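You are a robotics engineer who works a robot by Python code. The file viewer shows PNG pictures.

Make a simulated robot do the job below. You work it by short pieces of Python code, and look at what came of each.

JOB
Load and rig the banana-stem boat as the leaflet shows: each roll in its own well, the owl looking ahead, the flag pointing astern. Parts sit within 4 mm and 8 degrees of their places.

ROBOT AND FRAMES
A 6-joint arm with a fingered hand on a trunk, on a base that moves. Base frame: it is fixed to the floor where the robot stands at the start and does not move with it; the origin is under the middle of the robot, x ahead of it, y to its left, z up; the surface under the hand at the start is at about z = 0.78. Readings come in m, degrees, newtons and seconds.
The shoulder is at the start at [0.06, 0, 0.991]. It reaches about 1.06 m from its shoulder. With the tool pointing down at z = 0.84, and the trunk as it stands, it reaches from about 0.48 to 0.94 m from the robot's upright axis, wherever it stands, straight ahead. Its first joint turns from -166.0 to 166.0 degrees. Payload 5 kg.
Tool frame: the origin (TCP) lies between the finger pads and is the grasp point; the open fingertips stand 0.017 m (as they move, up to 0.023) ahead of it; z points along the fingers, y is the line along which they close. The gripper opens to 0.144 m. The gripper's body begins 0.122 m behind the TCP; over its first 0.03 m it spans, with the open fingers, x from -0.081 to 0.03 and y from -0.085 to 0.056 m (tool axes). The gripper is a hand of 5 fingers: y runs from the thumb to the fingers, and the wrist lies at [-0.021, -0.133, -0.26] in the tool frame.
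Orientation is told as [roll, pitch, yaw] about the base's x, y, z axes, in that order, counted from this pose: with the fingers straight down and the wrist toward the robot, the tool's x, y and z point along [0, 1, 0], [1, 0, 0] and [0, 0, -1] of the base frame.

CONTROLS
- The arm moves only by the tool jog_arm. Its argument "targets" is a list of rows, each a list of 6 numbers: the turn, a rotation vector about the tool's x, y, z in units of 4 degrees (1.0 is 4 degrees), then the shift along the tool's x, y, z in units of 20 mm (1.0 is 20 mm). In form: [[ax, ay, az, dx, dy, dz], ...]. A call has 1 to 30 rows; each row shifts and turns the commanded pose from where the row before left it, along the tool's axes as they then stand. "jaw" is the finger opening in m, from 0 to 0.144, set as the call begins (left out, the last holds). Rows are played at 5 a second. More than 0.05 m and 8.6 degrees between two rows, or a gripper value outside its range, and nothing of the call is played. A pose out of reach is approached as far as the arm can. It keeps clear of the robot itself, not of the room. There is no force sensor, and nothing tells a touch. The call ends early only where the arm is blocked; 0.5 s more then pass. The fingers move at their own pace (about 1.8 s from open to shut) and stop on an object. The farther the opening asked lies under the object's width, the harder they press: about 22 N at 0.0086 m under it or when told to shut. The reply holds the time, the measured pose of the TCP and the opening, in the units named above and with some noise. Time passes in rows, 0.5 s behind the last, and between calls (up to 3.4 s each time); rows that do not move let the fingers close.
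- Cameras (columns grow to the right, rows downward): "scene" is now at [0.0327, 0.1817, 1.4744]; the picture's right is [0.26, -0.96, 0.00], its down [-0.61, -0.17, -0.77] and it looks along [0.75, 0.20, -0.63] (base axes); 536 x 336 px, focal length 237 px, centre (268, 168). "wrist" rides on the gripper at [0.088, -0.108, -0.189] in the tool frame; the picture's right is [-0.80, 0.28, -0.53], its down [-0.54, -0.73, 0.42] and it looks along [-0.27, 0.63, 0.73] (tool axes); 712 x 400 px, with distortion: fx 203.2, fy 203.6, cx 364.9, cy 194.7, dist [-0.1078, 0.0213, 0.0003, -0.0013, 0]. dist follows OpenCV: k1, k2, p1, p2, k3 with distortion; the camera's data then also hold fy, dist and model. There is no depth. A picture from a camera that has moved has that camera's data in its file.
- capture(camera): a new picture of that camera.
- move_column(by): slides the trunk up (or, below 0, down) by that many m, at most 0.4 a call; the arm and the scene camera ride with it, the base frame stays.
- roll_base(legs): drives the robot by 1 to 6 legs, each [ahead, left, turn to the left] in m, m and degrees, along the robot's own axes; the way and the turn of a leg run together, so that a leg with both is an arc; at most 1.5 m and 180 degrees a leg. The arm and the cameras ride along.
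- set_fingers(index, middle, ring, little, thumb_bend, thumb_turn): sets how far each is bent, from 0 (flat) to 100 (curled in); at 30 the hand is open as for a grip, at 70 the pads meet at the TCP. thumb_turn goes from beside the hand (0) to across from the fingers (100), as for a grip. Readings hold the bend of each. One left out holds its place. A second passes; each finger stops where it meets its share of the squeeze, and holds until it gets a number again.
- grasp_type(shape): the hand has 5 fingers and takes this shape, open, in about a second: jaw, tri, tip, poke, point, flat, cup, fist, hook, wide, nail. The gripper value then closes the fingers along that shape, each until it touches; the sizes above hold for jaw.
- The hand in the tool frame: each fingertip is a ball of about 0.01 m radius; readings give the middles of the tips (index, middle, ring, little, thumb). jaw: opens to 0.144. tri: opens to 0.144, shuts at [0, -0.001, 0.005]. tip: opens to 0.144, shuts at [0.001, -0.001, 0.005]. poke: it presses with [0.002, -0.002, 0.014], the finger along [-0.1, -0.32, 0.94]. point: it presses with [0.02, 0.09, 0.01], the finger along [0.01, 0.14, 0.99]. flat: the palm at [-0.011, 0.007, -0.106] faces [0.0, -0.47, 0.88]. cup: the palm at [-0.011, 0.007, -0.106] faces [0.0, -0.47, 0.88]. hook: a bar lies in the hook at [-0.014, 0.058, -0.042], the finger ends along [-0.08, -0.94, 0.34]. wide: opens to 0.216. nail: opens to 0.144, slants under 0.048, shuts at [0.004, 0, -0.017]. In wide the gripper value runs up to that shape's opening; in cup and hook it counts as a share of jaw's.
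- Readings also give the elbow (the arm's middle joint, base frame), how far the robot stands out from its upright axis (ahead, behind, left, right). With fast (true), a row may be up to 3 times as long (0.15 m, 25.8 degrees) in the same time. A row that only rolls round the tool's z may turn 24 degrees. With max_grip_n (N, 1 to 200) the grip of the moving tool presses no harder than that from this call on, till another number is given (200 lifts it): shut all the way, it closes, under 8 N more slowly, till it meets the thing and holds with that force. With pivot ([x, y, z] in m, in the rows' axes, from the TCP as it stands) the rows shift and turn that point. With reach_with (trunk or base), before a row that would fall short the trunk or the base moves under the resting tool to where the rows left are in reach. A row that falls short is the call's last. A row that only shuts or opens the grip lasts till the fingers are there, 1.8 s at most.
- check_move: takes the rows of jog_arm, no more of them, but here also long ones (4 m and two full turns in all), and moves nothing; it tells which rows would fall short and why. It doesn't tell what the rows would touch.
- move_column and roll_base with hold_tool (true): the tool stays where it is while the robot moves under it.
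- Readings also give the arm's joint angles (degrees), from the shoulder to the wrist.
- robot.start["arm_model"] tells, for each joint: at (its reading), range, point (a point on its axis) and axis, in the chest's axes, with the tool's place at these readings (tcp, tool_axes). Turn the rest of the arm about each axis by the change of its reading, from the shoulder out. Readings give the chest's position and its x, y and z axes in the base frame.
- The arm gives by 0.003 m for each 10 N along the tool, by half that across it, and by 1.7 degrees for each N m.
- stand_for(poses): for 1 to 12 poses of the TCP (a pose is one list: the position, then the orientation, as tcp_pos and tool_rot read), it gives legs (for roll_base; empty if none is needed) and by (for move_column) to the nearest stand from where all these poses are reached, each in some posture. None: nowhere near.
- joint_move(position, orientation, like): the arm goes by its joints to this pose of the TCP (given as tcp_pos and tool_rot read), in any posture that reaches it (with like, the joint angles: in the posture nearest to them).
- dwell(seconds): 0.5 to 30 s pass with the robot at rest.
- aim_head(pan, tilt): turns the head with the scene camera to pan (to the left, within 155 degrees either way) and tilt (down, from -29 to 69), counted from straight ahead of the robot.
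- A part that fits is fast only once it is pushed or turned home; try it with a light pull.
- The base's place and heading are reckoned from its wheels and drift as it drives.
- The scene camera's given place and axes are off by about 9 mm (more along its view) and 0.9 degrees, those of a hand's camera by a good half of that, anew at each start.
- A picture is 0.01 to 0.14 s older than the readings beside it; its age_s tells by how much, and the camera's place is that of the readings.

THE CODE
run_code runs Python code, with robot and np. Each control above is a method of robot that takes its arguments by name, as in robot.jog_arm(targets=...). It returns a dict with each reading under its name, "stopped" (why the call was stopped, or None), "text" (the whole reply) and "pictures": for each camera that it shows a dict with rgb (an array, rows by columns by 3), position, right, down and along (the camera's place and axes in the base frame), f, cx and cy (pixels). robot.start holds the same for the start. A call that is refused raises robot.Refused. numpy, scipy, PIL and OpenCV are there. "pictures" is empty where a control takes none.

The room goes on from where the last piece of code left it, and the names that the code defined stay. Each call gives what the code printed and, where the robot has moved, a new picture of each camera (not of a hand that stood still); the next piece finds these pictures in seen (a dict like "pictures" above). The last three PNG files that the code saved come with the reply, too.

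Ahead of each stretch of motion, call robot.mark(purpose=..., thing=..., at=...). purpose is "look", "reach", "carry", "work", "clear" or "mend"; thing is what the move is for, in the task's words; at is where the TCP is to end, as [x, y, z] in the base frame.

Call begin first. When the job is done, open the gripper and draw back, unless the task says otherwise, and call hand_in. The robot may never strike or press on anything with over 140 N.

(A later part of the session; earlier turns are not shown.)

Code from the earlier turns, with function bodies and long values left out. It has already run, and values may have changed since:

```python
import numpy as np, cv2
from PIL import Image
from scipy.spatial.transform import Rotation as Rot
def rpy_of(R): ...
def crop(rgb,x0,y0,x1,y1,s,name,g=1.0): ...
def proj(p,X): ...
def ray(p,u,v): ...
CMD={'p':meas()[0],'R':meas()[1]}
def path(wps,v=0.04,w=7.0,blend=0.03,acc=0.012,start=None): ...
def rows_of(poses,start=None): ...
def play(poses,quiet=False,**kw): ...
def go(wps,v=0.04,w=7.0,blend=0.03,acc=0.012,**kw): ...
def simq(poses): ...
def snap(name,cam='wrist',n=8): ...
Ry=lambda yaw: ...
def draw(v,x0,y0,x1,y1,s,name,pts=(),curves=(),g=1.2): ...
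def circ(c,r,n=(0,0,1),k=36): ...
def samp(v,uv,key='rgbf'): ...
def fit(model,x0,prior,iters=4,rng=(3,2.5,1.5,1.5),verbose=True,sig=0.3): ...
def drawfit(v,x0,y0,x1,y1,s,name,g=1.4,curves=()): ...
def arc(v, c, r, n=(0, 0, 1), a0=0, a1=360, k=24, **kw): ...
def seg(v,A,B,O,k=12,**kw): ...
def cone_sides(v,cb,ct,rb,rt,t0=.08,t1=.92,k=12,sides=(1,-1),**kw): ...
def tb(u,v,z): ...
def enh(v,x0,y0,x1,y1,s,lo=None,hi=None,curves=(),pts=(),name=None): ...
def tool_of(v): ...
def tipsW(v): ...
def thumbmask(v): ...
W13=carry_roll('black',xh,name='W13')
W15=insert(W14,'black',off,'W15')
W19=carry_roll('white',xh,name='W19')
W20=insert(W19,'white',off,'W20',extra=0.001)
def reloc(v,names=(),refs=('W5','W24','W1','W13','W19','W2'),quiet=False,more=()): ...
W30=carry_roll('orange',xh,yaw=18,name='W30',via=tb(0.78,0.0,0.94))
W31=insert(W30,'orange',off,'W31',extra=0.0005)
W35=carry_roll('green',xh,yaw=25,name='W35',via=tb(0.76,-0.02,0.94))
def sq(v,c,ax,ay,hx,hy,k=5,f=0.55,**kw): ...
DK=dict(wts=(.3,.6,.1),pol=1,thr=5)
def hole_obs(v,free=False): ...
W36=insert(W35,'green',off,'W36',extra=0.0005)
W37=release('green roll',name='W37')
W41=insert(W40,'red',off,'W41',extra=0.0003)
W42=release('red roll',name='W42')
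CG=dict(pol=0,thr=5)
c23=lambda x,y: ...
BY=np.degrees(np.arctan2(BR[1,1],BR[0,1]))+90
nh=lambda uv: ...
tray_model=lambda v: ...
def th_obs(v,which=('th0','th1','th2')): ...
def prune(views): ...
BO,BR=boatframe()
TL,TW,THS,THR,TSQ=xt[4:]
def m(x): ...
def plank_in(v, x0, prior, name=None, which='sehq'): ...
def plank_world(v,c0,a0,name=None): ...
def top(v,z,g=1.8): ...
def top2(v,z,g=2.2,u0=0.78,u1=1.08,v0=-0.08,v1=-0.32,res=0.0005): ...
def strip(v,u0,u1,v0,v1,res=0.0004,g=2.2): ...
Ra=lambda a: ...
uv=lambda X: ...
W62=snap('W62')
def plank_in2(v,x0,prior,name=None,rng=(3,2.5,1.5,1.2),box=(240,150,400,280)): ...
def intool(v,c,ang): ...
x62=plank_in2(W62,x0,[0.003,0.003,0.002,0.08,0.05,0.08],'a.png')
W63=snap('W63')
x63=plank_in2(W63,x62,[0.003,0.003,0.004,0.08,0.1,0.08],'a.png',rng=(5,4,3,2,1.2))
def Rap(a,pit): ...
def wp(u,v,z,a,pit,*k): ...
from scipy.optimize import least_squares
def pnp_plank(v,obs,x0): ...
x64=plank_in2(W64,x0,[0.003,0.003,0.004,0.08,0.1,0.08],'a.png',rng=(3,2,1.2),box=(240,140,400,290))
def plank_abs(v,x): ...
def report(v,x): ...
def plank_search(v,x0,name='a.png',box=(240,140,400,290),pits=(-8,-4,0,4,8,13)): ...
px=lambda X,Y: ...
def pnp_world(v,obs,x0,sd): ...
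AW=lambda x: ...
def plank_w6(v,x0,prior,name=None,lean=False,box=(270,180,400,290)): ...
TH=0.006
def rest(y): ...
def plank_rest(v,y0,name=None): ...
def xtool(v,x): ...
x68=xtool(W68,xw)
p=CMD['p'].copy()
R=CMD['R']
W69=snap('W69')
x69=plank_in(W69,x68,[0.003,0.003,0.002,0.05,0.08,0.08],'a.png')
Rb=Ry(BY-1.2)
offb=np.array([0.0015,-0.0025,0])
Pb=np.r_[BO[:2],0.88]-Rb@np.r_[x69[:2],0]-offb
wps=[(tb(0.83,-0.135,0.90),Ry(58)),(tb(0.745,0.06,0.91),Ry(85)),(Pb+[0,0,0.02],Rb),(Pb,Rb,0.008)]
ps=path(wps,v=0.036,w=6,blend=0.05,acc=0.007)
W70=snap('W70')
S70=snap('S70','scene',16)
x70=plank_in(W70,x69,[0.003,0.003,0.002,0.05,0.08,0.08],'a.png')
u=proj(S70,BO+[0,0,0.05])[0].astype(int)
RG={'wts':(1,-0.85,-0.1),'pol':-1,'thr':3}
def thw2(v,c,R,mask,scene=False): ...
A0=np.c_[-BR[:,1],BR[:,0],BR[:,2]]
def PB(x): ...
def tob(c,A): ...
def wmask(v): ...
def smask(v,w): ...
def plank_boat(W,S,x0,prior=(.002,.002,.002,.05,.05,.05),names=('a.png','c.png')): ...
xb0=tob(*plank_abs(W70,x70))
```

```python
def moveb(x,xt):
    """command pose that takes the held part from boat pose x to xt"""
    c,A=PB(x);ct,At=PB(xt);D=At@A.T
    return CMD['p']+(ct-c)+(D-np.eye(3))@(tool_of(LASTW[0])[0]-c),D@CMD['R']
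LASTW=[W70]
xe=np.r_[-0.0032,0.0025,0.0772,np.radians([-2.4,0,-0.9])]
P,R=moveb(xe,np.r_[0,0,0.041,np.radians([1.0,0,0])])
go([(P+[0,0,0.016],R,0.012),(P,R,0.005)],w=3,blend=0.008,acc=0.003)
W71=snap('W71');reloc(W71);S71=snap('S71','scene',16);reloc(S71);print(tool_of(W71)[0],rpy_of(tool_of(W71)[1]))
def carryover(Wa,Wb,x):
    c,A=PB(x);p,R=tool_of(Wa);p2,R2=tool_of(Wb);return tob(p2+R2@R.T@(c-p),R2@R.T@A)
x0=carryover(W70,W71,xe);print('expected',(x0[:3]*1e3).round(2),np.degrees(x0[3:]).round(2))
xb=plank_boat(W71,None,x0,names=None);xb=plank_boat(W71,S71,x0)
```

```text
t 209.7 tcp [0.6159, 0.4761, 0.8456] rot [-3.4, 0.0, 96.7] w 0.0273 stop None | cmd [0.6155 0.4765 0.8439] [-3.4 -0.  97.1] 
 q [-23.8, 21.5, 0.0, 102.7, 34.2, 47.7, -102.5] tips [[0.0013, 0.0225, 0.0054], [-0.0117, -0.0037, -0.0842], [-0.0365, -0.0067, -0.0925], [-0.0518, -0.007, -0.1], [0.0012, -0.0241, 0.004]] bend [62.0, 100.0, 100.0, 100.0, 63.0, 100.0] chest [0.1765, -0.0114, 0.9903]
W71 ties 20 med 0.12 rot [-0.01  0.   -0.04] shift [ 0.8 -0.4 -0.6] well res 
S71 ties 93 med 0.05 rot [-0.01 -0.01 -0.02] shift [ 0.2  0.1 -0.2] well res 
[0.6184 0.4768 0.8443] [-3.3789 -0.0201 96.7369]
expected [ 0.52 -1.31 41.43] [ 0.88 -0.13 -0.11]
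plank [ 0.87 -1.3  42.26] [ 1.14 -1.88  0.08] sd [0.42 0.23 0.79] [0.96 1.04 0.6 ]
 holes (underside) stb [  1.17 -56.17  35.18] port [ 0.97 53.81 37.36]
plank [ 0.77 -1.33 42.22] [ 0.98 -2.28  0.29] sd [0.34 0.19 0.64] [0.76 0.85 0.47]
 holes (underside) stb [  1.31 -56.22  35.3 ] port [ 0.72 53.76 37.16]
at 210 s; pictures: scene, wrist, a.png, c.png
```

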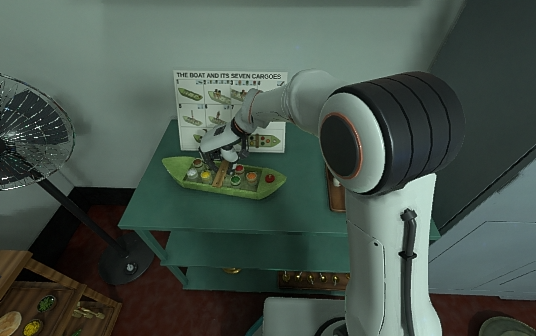

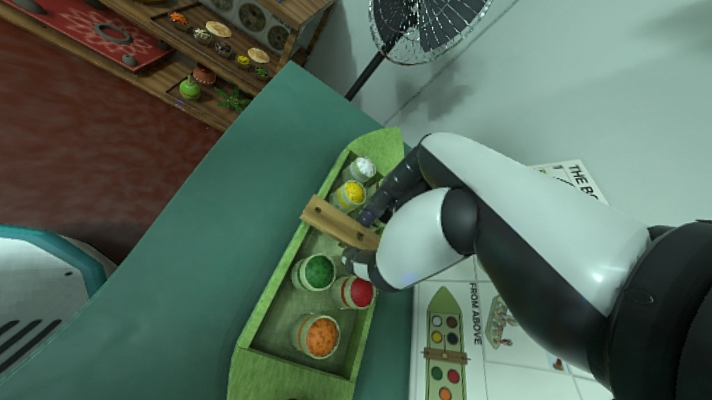

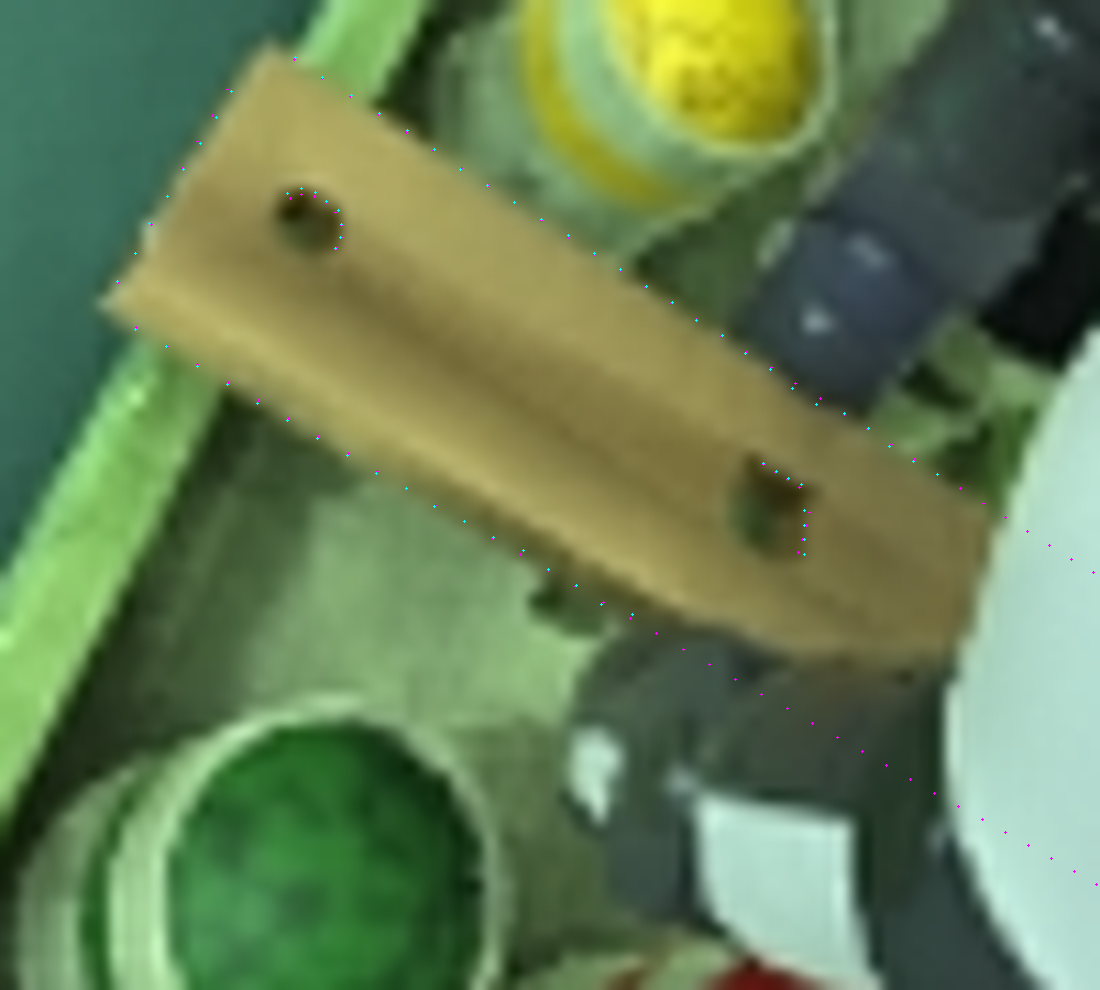

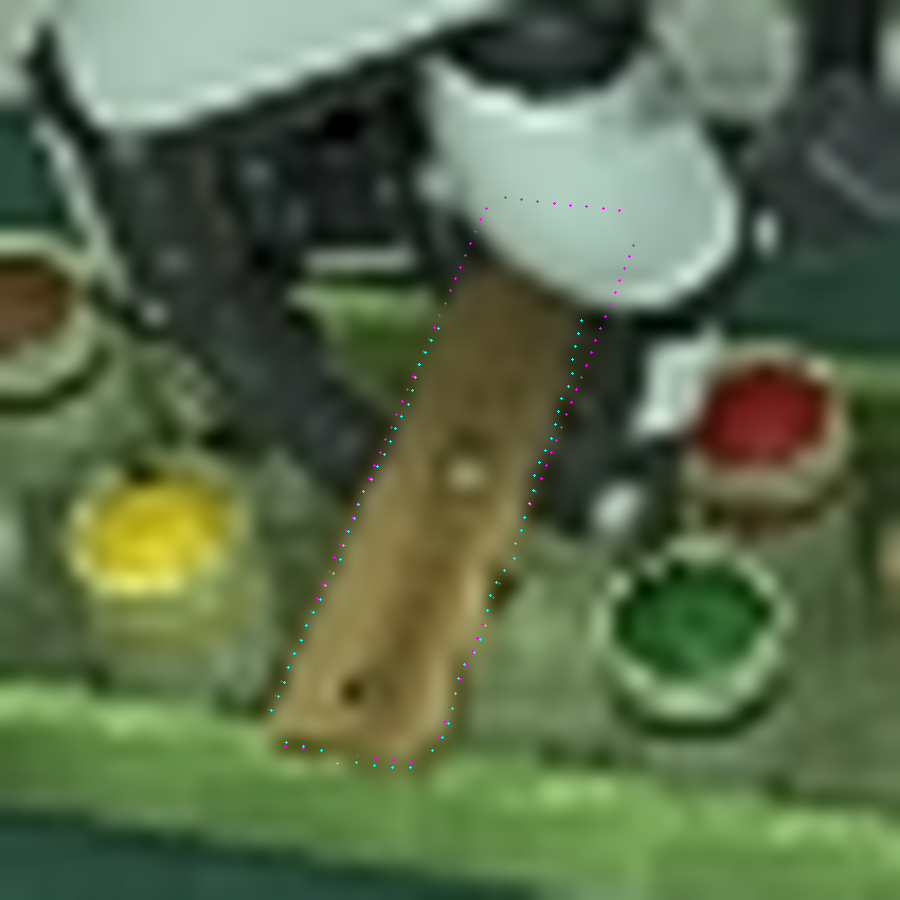

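```python
LASTW=[W71];xe=np.r_[0.0006,-0.0013,0.0417,np.radians([1.0,0,0.05])]
P,R=moveb(xe,np.r_[0,0,0.0387,np.radians([1.0,0,0])])
p=CMD['p'].copy()
play([(p+(P-p)*k,R) for k in (0.35,0.7,1.0)])
W72=snap('W72');reloc(W72);S72=snap('S72','scene',16);reloc(S72);print(tool_of(W72)[0],rpy_of(tool_of(W72)[1]))
x0=carryover(W71,W72,xe);print('expected',(x0[:3]*1e3).round(2),np.degrees(x0[3:]).round(2))
xb=plank_boat(W72,None,x0,names=None);xb=plank_boat(W72,S72,x0)
```

```text
t 210.6 tcp [0.6186, 0.4769, 0.8428] rot [-3.4, 0.0, 96.7] w 0.0274 stop None | cmd [0.6167 0.4772 0.8409] [-3.4 -0.  97.1] 
 q [-23.8, 21.9, 0.0, 102.7, 34.6, 47.4, -102.8] tips [[0.0013, 0.0225, 0.0054], [-0.0117, -0.0037, -0.0842], [-0.0365, -0.0067, -0.0925], [-0.0518, -0.007, -0.1], [-0.0003, -0.0239, 0.0038]] bend [62.0, 100.0, 100.0, 100.0, 62.0, 100.0] chest [0.1765, -0.0114, 0.9903]
W72 ties 19 med 0.11 rot [0.11 0.06 0.01] shift [-0.4  0.3 -1.1] well res 
S72 ties 93 med 0.05 rot [-0.   -0.01 -0.02] shift [ 0.3  0.1 -0.3] well res 
[0.6193 0.4774 0.8411] [-3.4026 -0.0353 96.6927]
expected [ 0.14 -0.37 38.52] [1.02 0.01 0.01]
plank [ 0.45  0.42 39.09] [-1.64 -1.76  1.77] sd [0.42 0.24 0.79] [0.84 0.99 0.54]
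 holes (underside) stb [  2.31 -54.7   34.69] port [-1.03 55.2  31.49]
plank [ 0.43  0.38 39.16] [-1.62 -2.16  1.87] sd [0.32 0.19 0.6 ] [0.66 0.83 0.41]
 holes (underside) stb [  2.42 -54.74  34.75] port [-1.1  55.16 31.57]
at 211 s; pictures: scene, wrist, a.png, c.png
```

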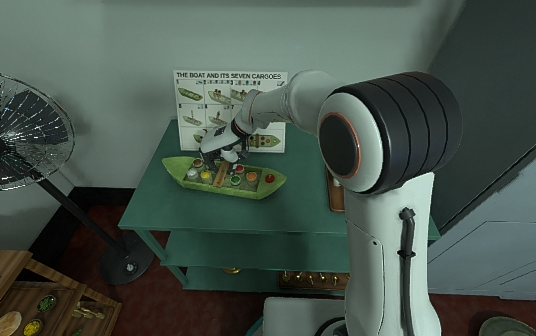

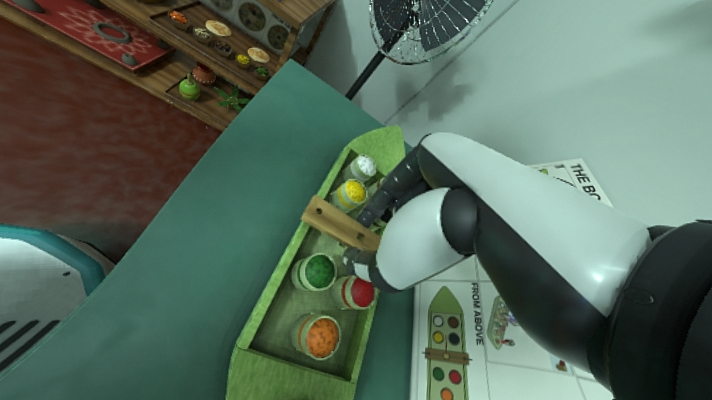

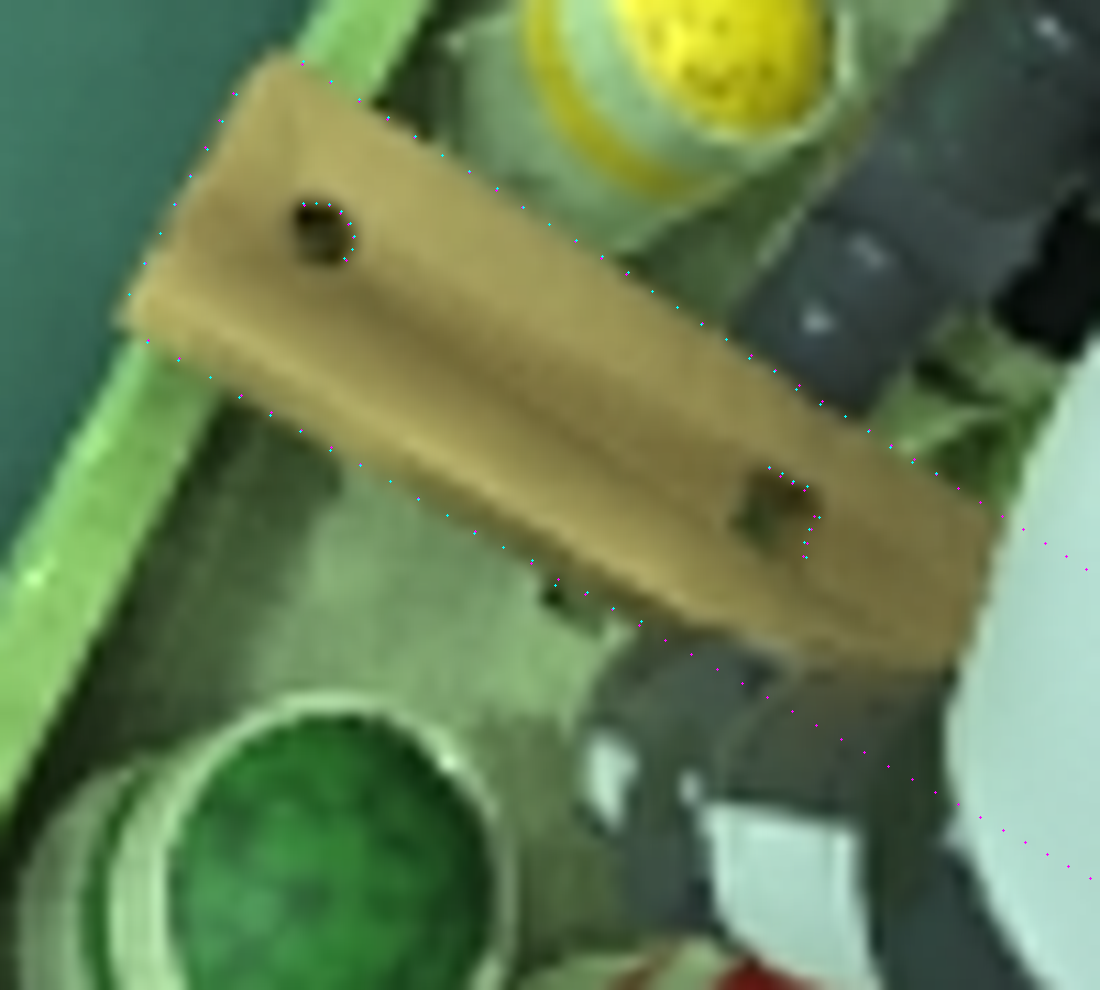

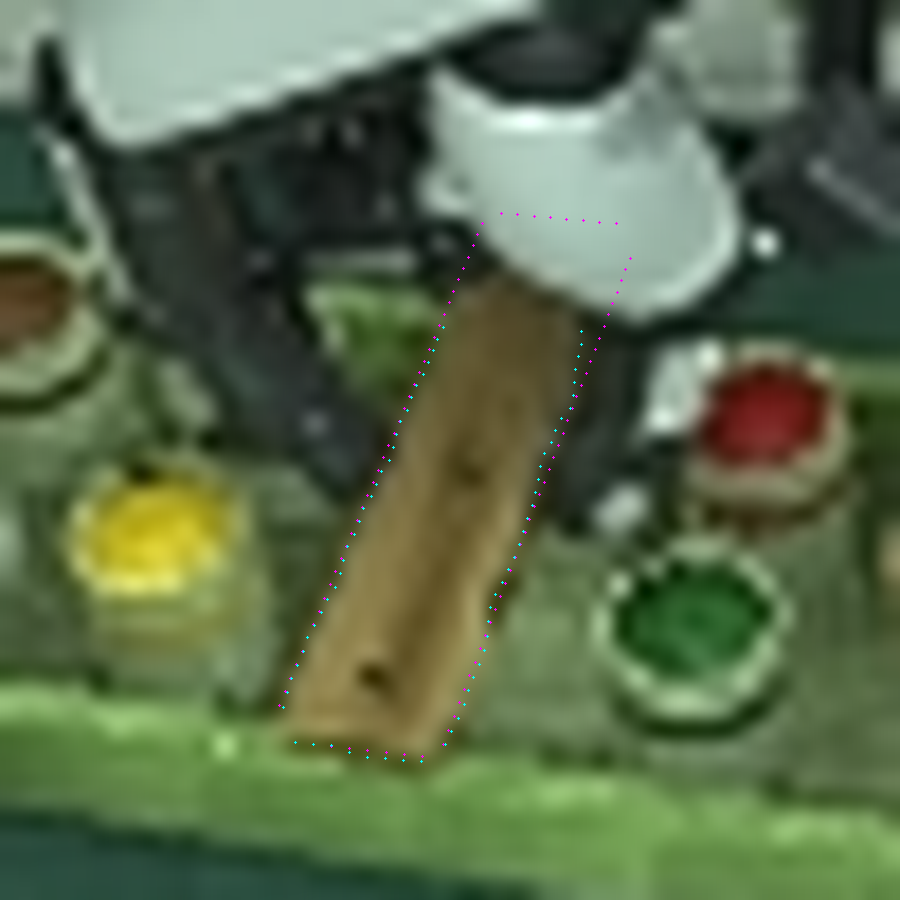

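```python
def dtile(v,sgn,half=13,s=14,top=0.0306):
    c=BO+BR@np.r_[0,sgn*0.055,0.024];u=proj(v,c)[0].astype(int)
    cur=[circ(BO+BR@np.r_[0,sgn*0.055,z],0.0025) for z in (0.0166,top)]
    im=draw(v,u[0]-half,u[1]-half,u[0]+half,u[1]+half,s,None,g=1.0).copy()
    im2=draw(v,u[0]-half,u[1]-half,u[0]+half,u[1]+half,s,None,g=1.0,curves=[C[::max(1,len(C)//8)] for C in cur]).copy()
    d=c-v['position'];cv2.putText(im2,'%s %d el%d'%(v['name'],sgn,np.degrees(np.arctan2(-d[2],np.hypot(*d[:2])))),(3,14),0,0.5,(255,255,255));return im2
A_=[dtile(v,-1) for v in (W13,W15,W19,W20,W30,W36,W41,W70)];B_=[dtile(v,1) for v in (W19,W20,W30,W31,W35,W37,W42,W41)]
for nm,L in (('a.png',A_),('b.png',B_)): Image.fromarray(np.vstack([np.hstack(L[:4]),np.hstack(L[4:])])).save(nm)
```

```text
at 211 s; pictures: a.png, b.png
```

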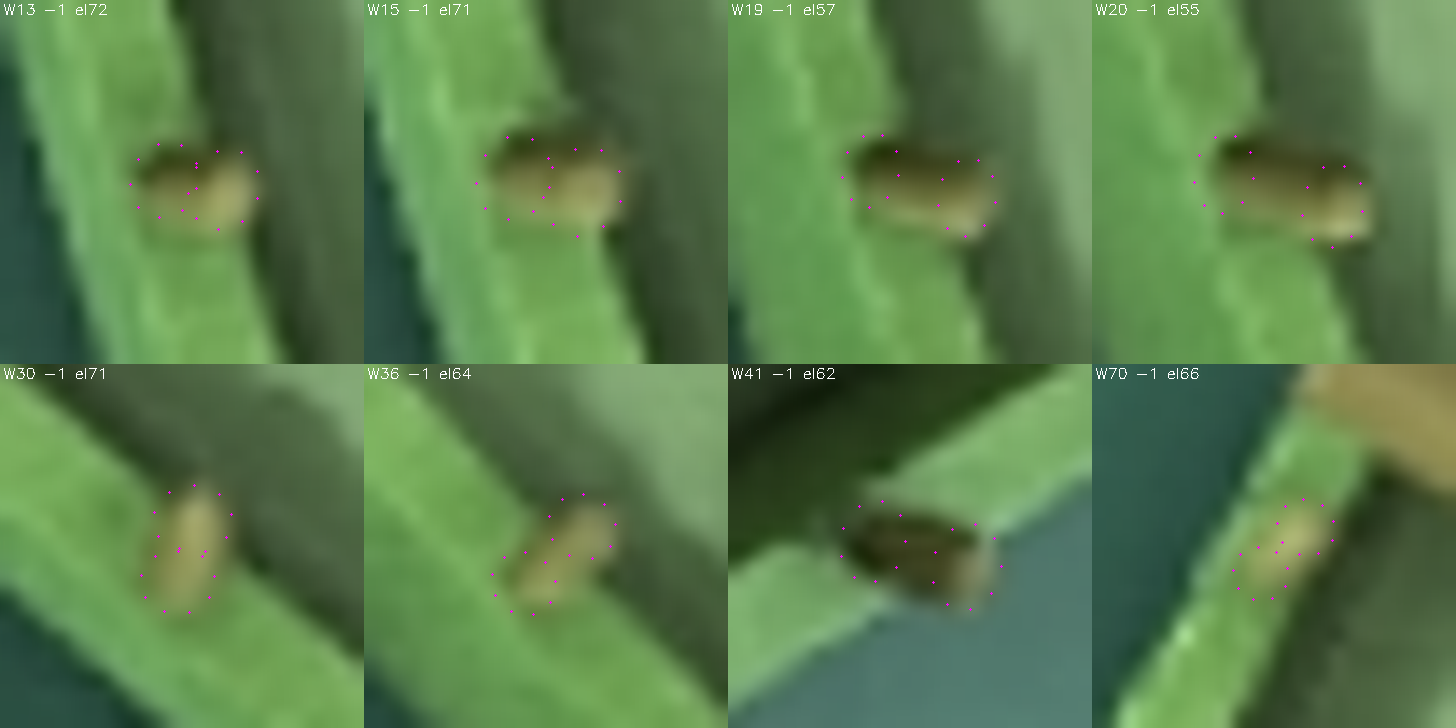

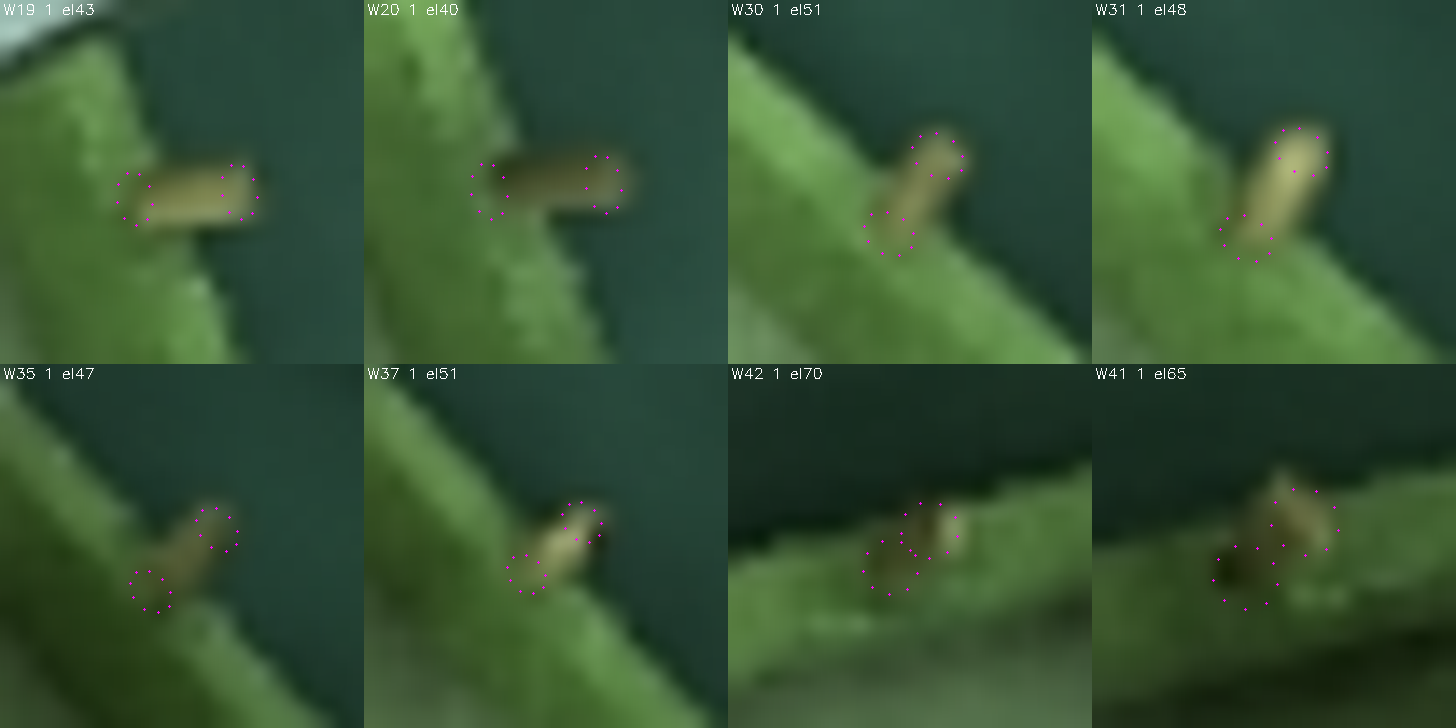

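```python
import matplotlib; matplotlib.use('Agg')
import matplotlib.pyplot as plt
fig,ax=plt.subplots(2,3,figsize=(15,8))
cases=[(W62,plank_abs(W62,x62)),(W63,plank_abs(W63,x63)),(W64,plank_abs(W64,x64)),(W69,plank_abs(W69,x69)),(W71,PB(carryover(W70,W71,np.r_[-0.0032,0.0025,0.0772,np.radians([-2.4,0,-0.9])]))),(W72,PB(xb))]
for a_,(v,(c,A)) in zip(ax.ravel(),cases):
    a,b,n=A.T;sg=np.sign((v['position']-c)@b);d=np.linspace(-0.012,0.02,65);s=np.linspace(0.025,0.05,25)
    P=c+s[:,None,None]*a+sg*TW*b-d[None,:,None]*n;S=samp(v,proj(v,P.reshape(-1,3)).reshape(25,65,2)).mean(0)
    for k,col in enumerate('rgb'): a_.plot(d*1e3,S[:,k],col)
    a_.plot(d*1e3,S[:,0]-S[:,1]+60,'k');a_.set_title(v['name']);a_.grid();a_.set_xticks(range(-12,21,2))
plt.tight_layout();plt.savefig('a.png',dpi=90)
```

```text
Traceback (most recent call last):
  File "code114", line 1, in <module>
    import matplotlib; matplotlib.use('Agg')
    ^^^^^^^^^^^^^^^^^
ModuleNotFoundError: No module named 'matplotlib'
at 211 s; pictures: none, as the robot has not moved
```

```python
def plot(xs,ys,cols,title,W=480,H=380,xt=2):
    im=np.full((H,W,3),255,np.uint8);lo=min(y.min() for y in ys)-2;hi=max(y.max() for y in ys)+2
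    X=lambda x:(x-xs[0])/(xs[-1]-xs[0])*(W-1)
    for t in np.arange(np.ceil(xs[0]/xt)*xt,xs[-1],xt): cv2.line(im,(int(X(t)),0),(int(X(t)),H),(220,220,220));cv2.putText(im,'%g'%t,(int(X(t))-5,H-4),0,.35,(0,0,0))
    for y,c in zip(ys,cols): cv2.polylines(im,[np.c_[X(xs),(H-15)*(1-(y-lo)/(hi-lo))].astype(np.int32)],False,c,1,cv2.LINE_AA)
    cv2.putText(im,title,(5,15),0,.5,(0,0,0));return im
cases=[(W62,plank_abs(W62,x62)),(W63,plank_abs(W63,x63)),(W64,plank_abs(W64,x64)),(W69,plank_abs(W69,x69)),(W71,PB(carryover(W70,W71,np.r_[-0.0032,0.0025,0.0772,np.radians([-2.4,0,-0.9])]))),(W72,PB(xb))]
ims=[]
for v,(c,A) in cases:
    a,b,n=A.T;sg=np.sign((v['position']-c)@b);d=np.linspace(-0.012,0.02,65);s=np.linspace(0.025,0.05,25)
    P=c+s[:,None,None]*a+sg*TW*b-d[None,:,None]*n;S=samp(v,proj(v,P.reshape(-1,3)).reshape(25,65,2)).mean(0)
    ims.append(plot(d*1e3,[S[:,0],S[:,1],S[:,2],S[:,0]-S[:,1]+60],[(255,0,0),(0,160,0),(0,0,255),(0,0,0)],v['name']))
Image.fromarray(np.vstack([np.hstack(ims[:3]),np.hstack(ims[3:])])).save('a.png')
Image.fromarray(np.hstack([enh(v,305,198,331,224,18) for v in (W69,W71,W72)])).save('b.png')
```

```text
at 211 s; pictures: a.png, b.png
```

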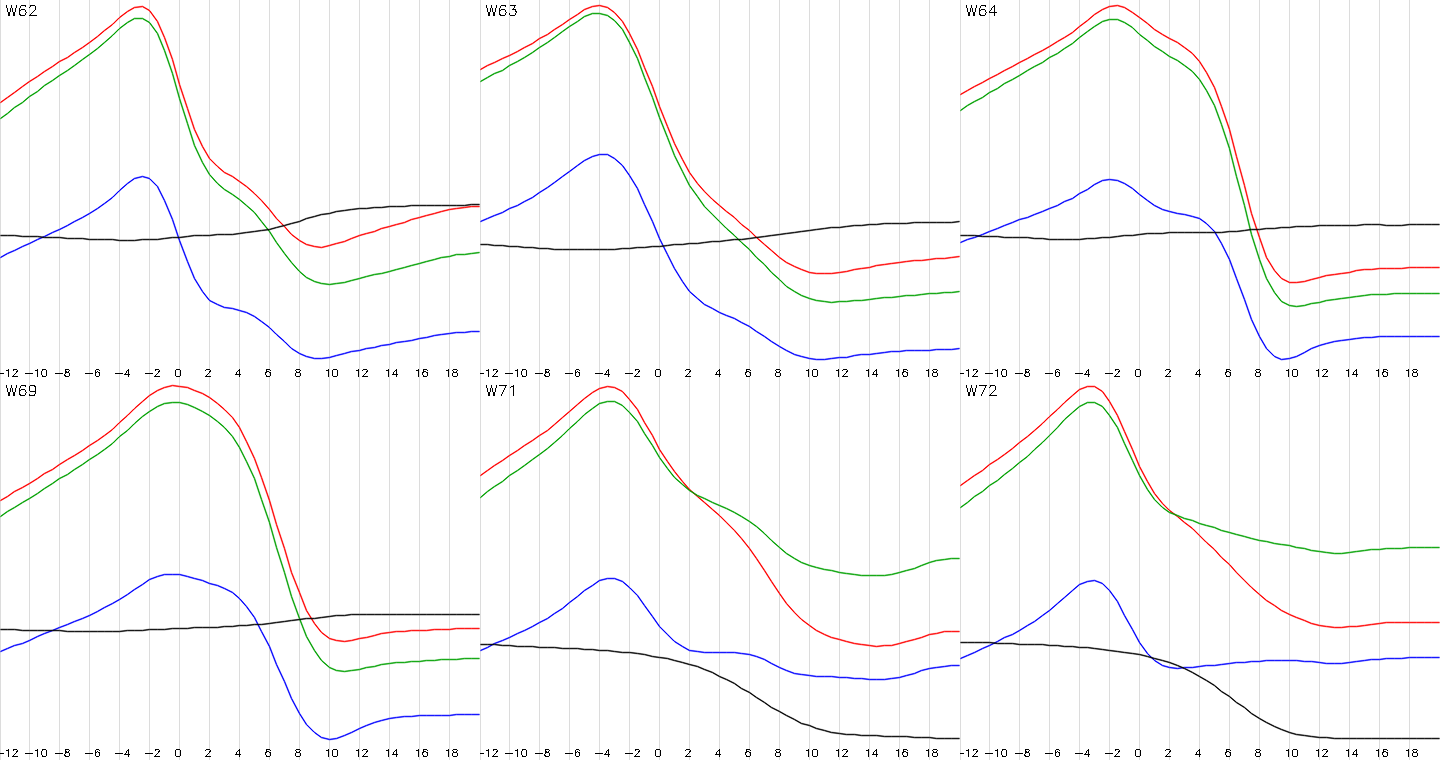

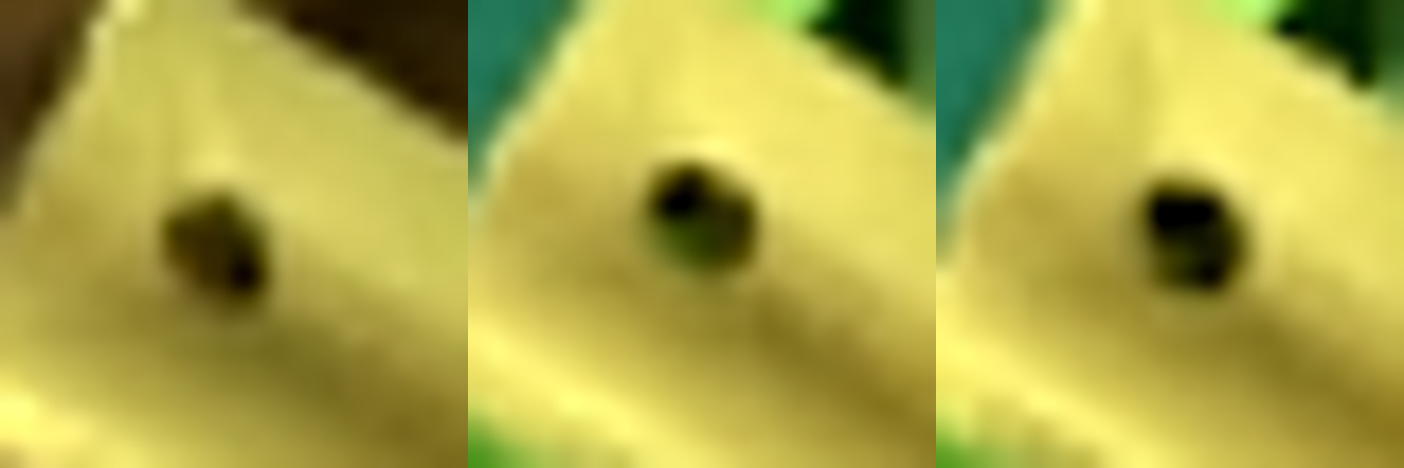

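```python
def blob(v,uv0,sig=1.0,half=4,wts=(.45,.55,0),sign=-1):
    uv0=np.array(uv0,float);x0,y0=np.round(uv0).astype(int)
    Y,X=np.mgrid[y0-half:y0+half,x0-half:x0+half]+0.5;I=v['rgbf'][y0-half:y0+half,x0-half:x0+half]@np.array(wts)
    m=np.hypot(X-uv0[0],Y-uv0[1])<=half
    def f(q): return ((q[3]+q[4]*(X-uv0[0])+q[5]*(Y-uv0[1])+sign*q[2]*np.exp(-((X-q[0])**2+(Y-q[1])**2)/(2*q[6]**2)))-I)[m]
    s=least_squares(f,np.r_[uv0,40,I.mean(),0,0,sig]);return s.x[:2],s.x[[2,6]]
def holec(v,c,A,r=THR):
    x=fit(lambda x:[arc(v,c+A@np.r_[x[:2],0],x[2],A[:,2],0,345,24,o={'wts':(.6,.4,0),'pol':1,'thr':5})],[0,0,r],[.003,.003,.001],rng=(2,1.5,1.2),verbose=False);return proj(v,c+A@np.r_[x[:2],0])[0],x[2]
def tri2(obs):
    M=np.zeros((3,3));b=np.zeros(3)
    for v,uv,w in obs:
        d=ray(v,*uv);d/=np.linalg.norm(d);Q=(np.eye(3)-np.outer(d,d))*w;M+=Q;b+=Q@v['position']
    X=np.linalg.solve(M,b);return X,[(proj(v,X)[0]-uv).round(2) for v,uv,w in obs]
def stb_hole(W,S,x):
    c,A=PB(x);h=c+0.055*A[:,0];uw,r=holec(W,h,A);us,q=blob(S,proj(S,h)[0],0.7,3)
    X,res=tri2([(W,uw,4),(S,us,1)]);print(W['name'],'stb hole top',(BR.T@(X-BO)*1e3).round(2),'r',round(r*1e3,2),'res',res,q.round(1));return BR.T@(X-BO)
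x70b=np.r_[-0.0032,0.0025,0.0772,np.radians([-2.4,0,-0.9])];x71b=np.r_[0.0006,-0.0013,0.0417,np.radians([1.0,0,0.05])]
for W,S,x in ((W70,S70,x70b),(W71,S71,x71b),(W72,S72,xb)):
    h=stb_hole(W,S,x);p,R=tool_of(W);print('   in tool',(R.T@(BO+BR@h-p)*1e3).round(2))
c,A=PB(x70b);us,_=blob(S70,proj(S70,c)[0],1,3);print('centre hole S70',(proj(S70,c)[0]-us).round(2))
```

```text
W70 stb hole top [ -4.71 -52.63  78.49] r 3.24 res [array([-0.23,  0.28]), array([-0.39, -0.27])] [45.7  0.6]
   in tool [57.26  1.83 -0.99]
W71 stb hole top [ -0.17 -56.28  39.96] r 3.21 res [array([-0.03,  0.02]), array([-0.03, -0.03])] [837.2   0.3]
   in tool [57.08  1.77 -1.37]
W72 stb hole top [  1.95 -54.53  40.22] r 3.16 res [array([-0.22,  0.2 ]), array([-0.28, -0.23])] [1007.4    0.3]
   in tool [56.02 -0.85 -4.78]
centre hole S70 [-0.47  0.31]
at 211 s; pictures: none, as the robot has not moved
```

```python
LASTW=[W72];xe=np.r_[0.0002,0.0004,0.0386,np.radians([-1.6,0,1.8])]
P,R=moveb(xe,np.r_[0.0001,0,0.0382,np.radians([0.5,0,0])])
go([(P,R)],v=0.003,w=1.0,acc=0.002)
W73=snap('W73');reloc(W73);S73=snap('S73','scene',16);reloc(S73);print(tool_of(W73)[0],rpy_of(tool_of(W73)[1]))
x0=carryover(W72,W73,xe);print('expected',(x0[:3]*1e3).round(2),np.degrees(x0[3:]).round(2))
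xb=plank_boat(W73,None,x0,names=None);xb=plank_boat(W73,S73,x0);h=stb_hole(W73,S73,xb)
for W,x in ((W71,x71b),(W72,xe),(W73,xb)): c,A=PB(x);print(holec(W,c+0.055*A[:,0],A))
```

```text
t 211.7 tcp [0.6191, 0.477, 0.8423] rot [-5.5, -0.4, 95.1] w 0.0262 stop None | cmd [0.6163 0.4772 0.8406] [-5.5 -0.1 95.3] 
 q [-24.5, 20.4, 0.0, 105.0, 36.9, 43.1, -102.2] tips [[0.0013, 0.0225, 0.0054], [-0.0117, -0.0037, -0.0842], [-0.0365, -0.0067, -0.0925], [-0.0518, -0.007, -0.1], [0.0007, -0.0241, 0.0041]] bend [62.0, 100.0, 100.0, 100.0, 63.0, 100.0] chest [0.1764, -0.0115, 0.9903]
W73 ties 20 med 0.09 rot [-0.04  0.03 -0.04] shift [ 0.9  0.1 -0.6] well res 
S73 ties 94 med 0.06 rot [ 0.   -0.01 -0.02] shift [ 0.4  0.2 -0.3] well res 
[0.6199 0.4776 0.84  ] [-5.5655 -0.3434 95.1116]
expected [ 0.02  1.13 37.46] [0.57 0.24 0.22]
plank [ 0.47  0.68 37.63] [ 1.94 -0.19 -1.36] sd [0.39 0.24 0.72] [0.95 1.08 0.56]
 holes (underside) stb [ -0.82 -54.07  29.77] port [ 1.8  55.84 33.49]
plank [ 0.37  0.52 37.82] [ 0.97 -1.37 -0.67] sd [0.33 0.21 0.6 ] [0.66 0.82 0.41]
 holes (underside) stb [ -0.12 -54.37  30.88] port [ 1.14 55.61 32.75]
W73 stb hole top [ -1.43 -55.02  36.42] r 2.49 res [array([-0.18,  0.15]), array([-0.22, -0.2 ])] [111.3   0.4]
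(array([318.184 , 210.1295]), np.float64(0.0032121803778998514))
(array([319.3759, 211.283 ]), np.float64(0.0031424003342665364))
(array([318.7806, 209.5792]), np.float64(0.002492762169886084))
at 212 s; pictures: scene, wrist, a.png, c.png
```

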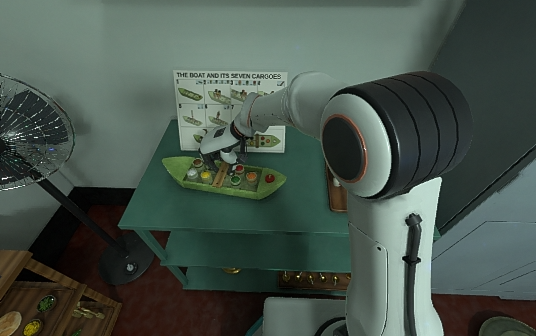

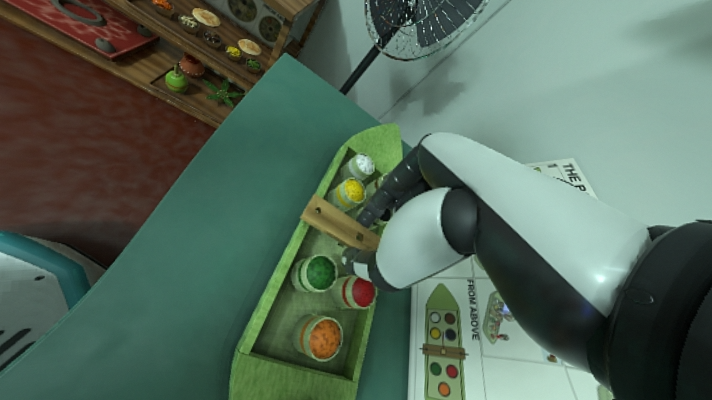

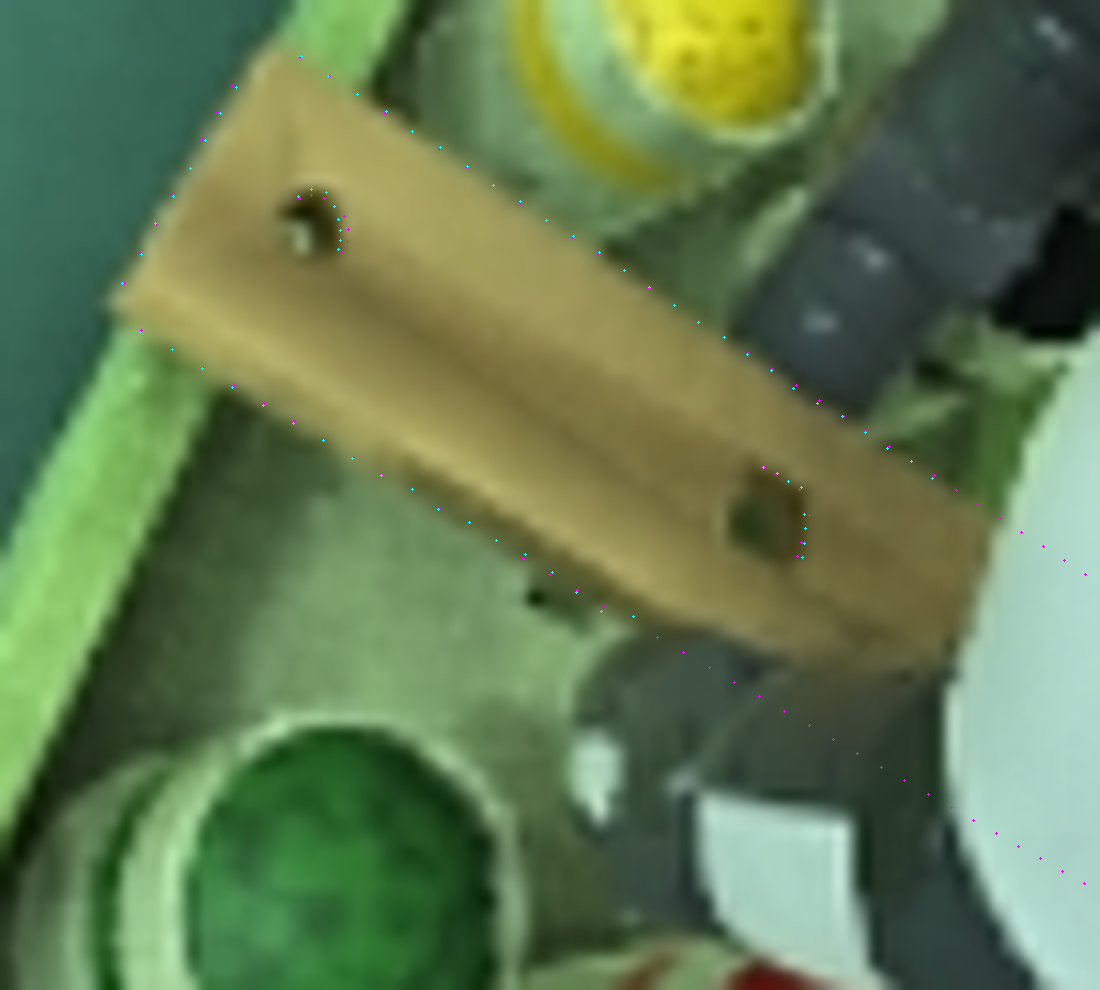

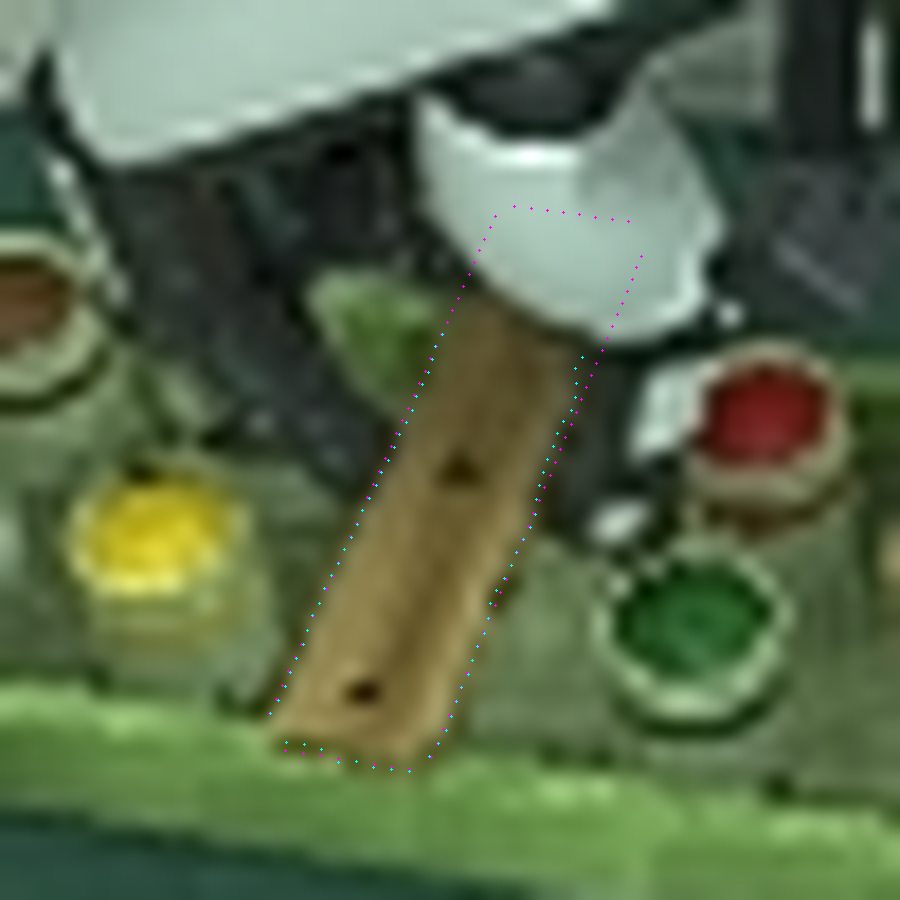

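```python
dt=lambda z=0.0308,s=-1:circ(BO+BR@np.r_[0.0002,s*0.055,z],0.0025,k=16)
Image.fromarray(np.vstack([np.hstack([enh(v,309,201,329,221,22) for v in (W71,W72,W73)]),np.hstack([enh(v,309,201,329,221,22,curves=[dt()]) for v in (W71,W72,W73)])])).save('b.png')
print(carryover(W71,W73,x71b)[:3]*1e3,np.degrees(carryover(W71,W73,x71b)[3:]))
for v in (W71,W72,W73): print(proj(v,BO+BR@np.r_[0.0002,-0.055,0.0308]))
# does the thumb waver while the robot stands?
ims=[robot.capture(camera='wrist')['pictures']['wrist']['rgb'] for i in range(3)]
print(robot.capture(camera='wrist')['text'][:60])
d=np.abs(W73['rgbf']-W71['rgbf']);Image.fromarray(np.hstack([enh(W71,330,195,390,285,8),enh(W72,330,195,390,285,8),enh(W73,330,195,390,285,8)])).save('c.png')
```

```text
[-0.063   0.3731 37.3483] [ 3.1944  0.2513 -1.5844]
[[315.5117 213.8972]]
[[315.78  212.844]]
[[315.6008 212.6963]]
taken
at 212 s; pictures: b.png, c.png
```

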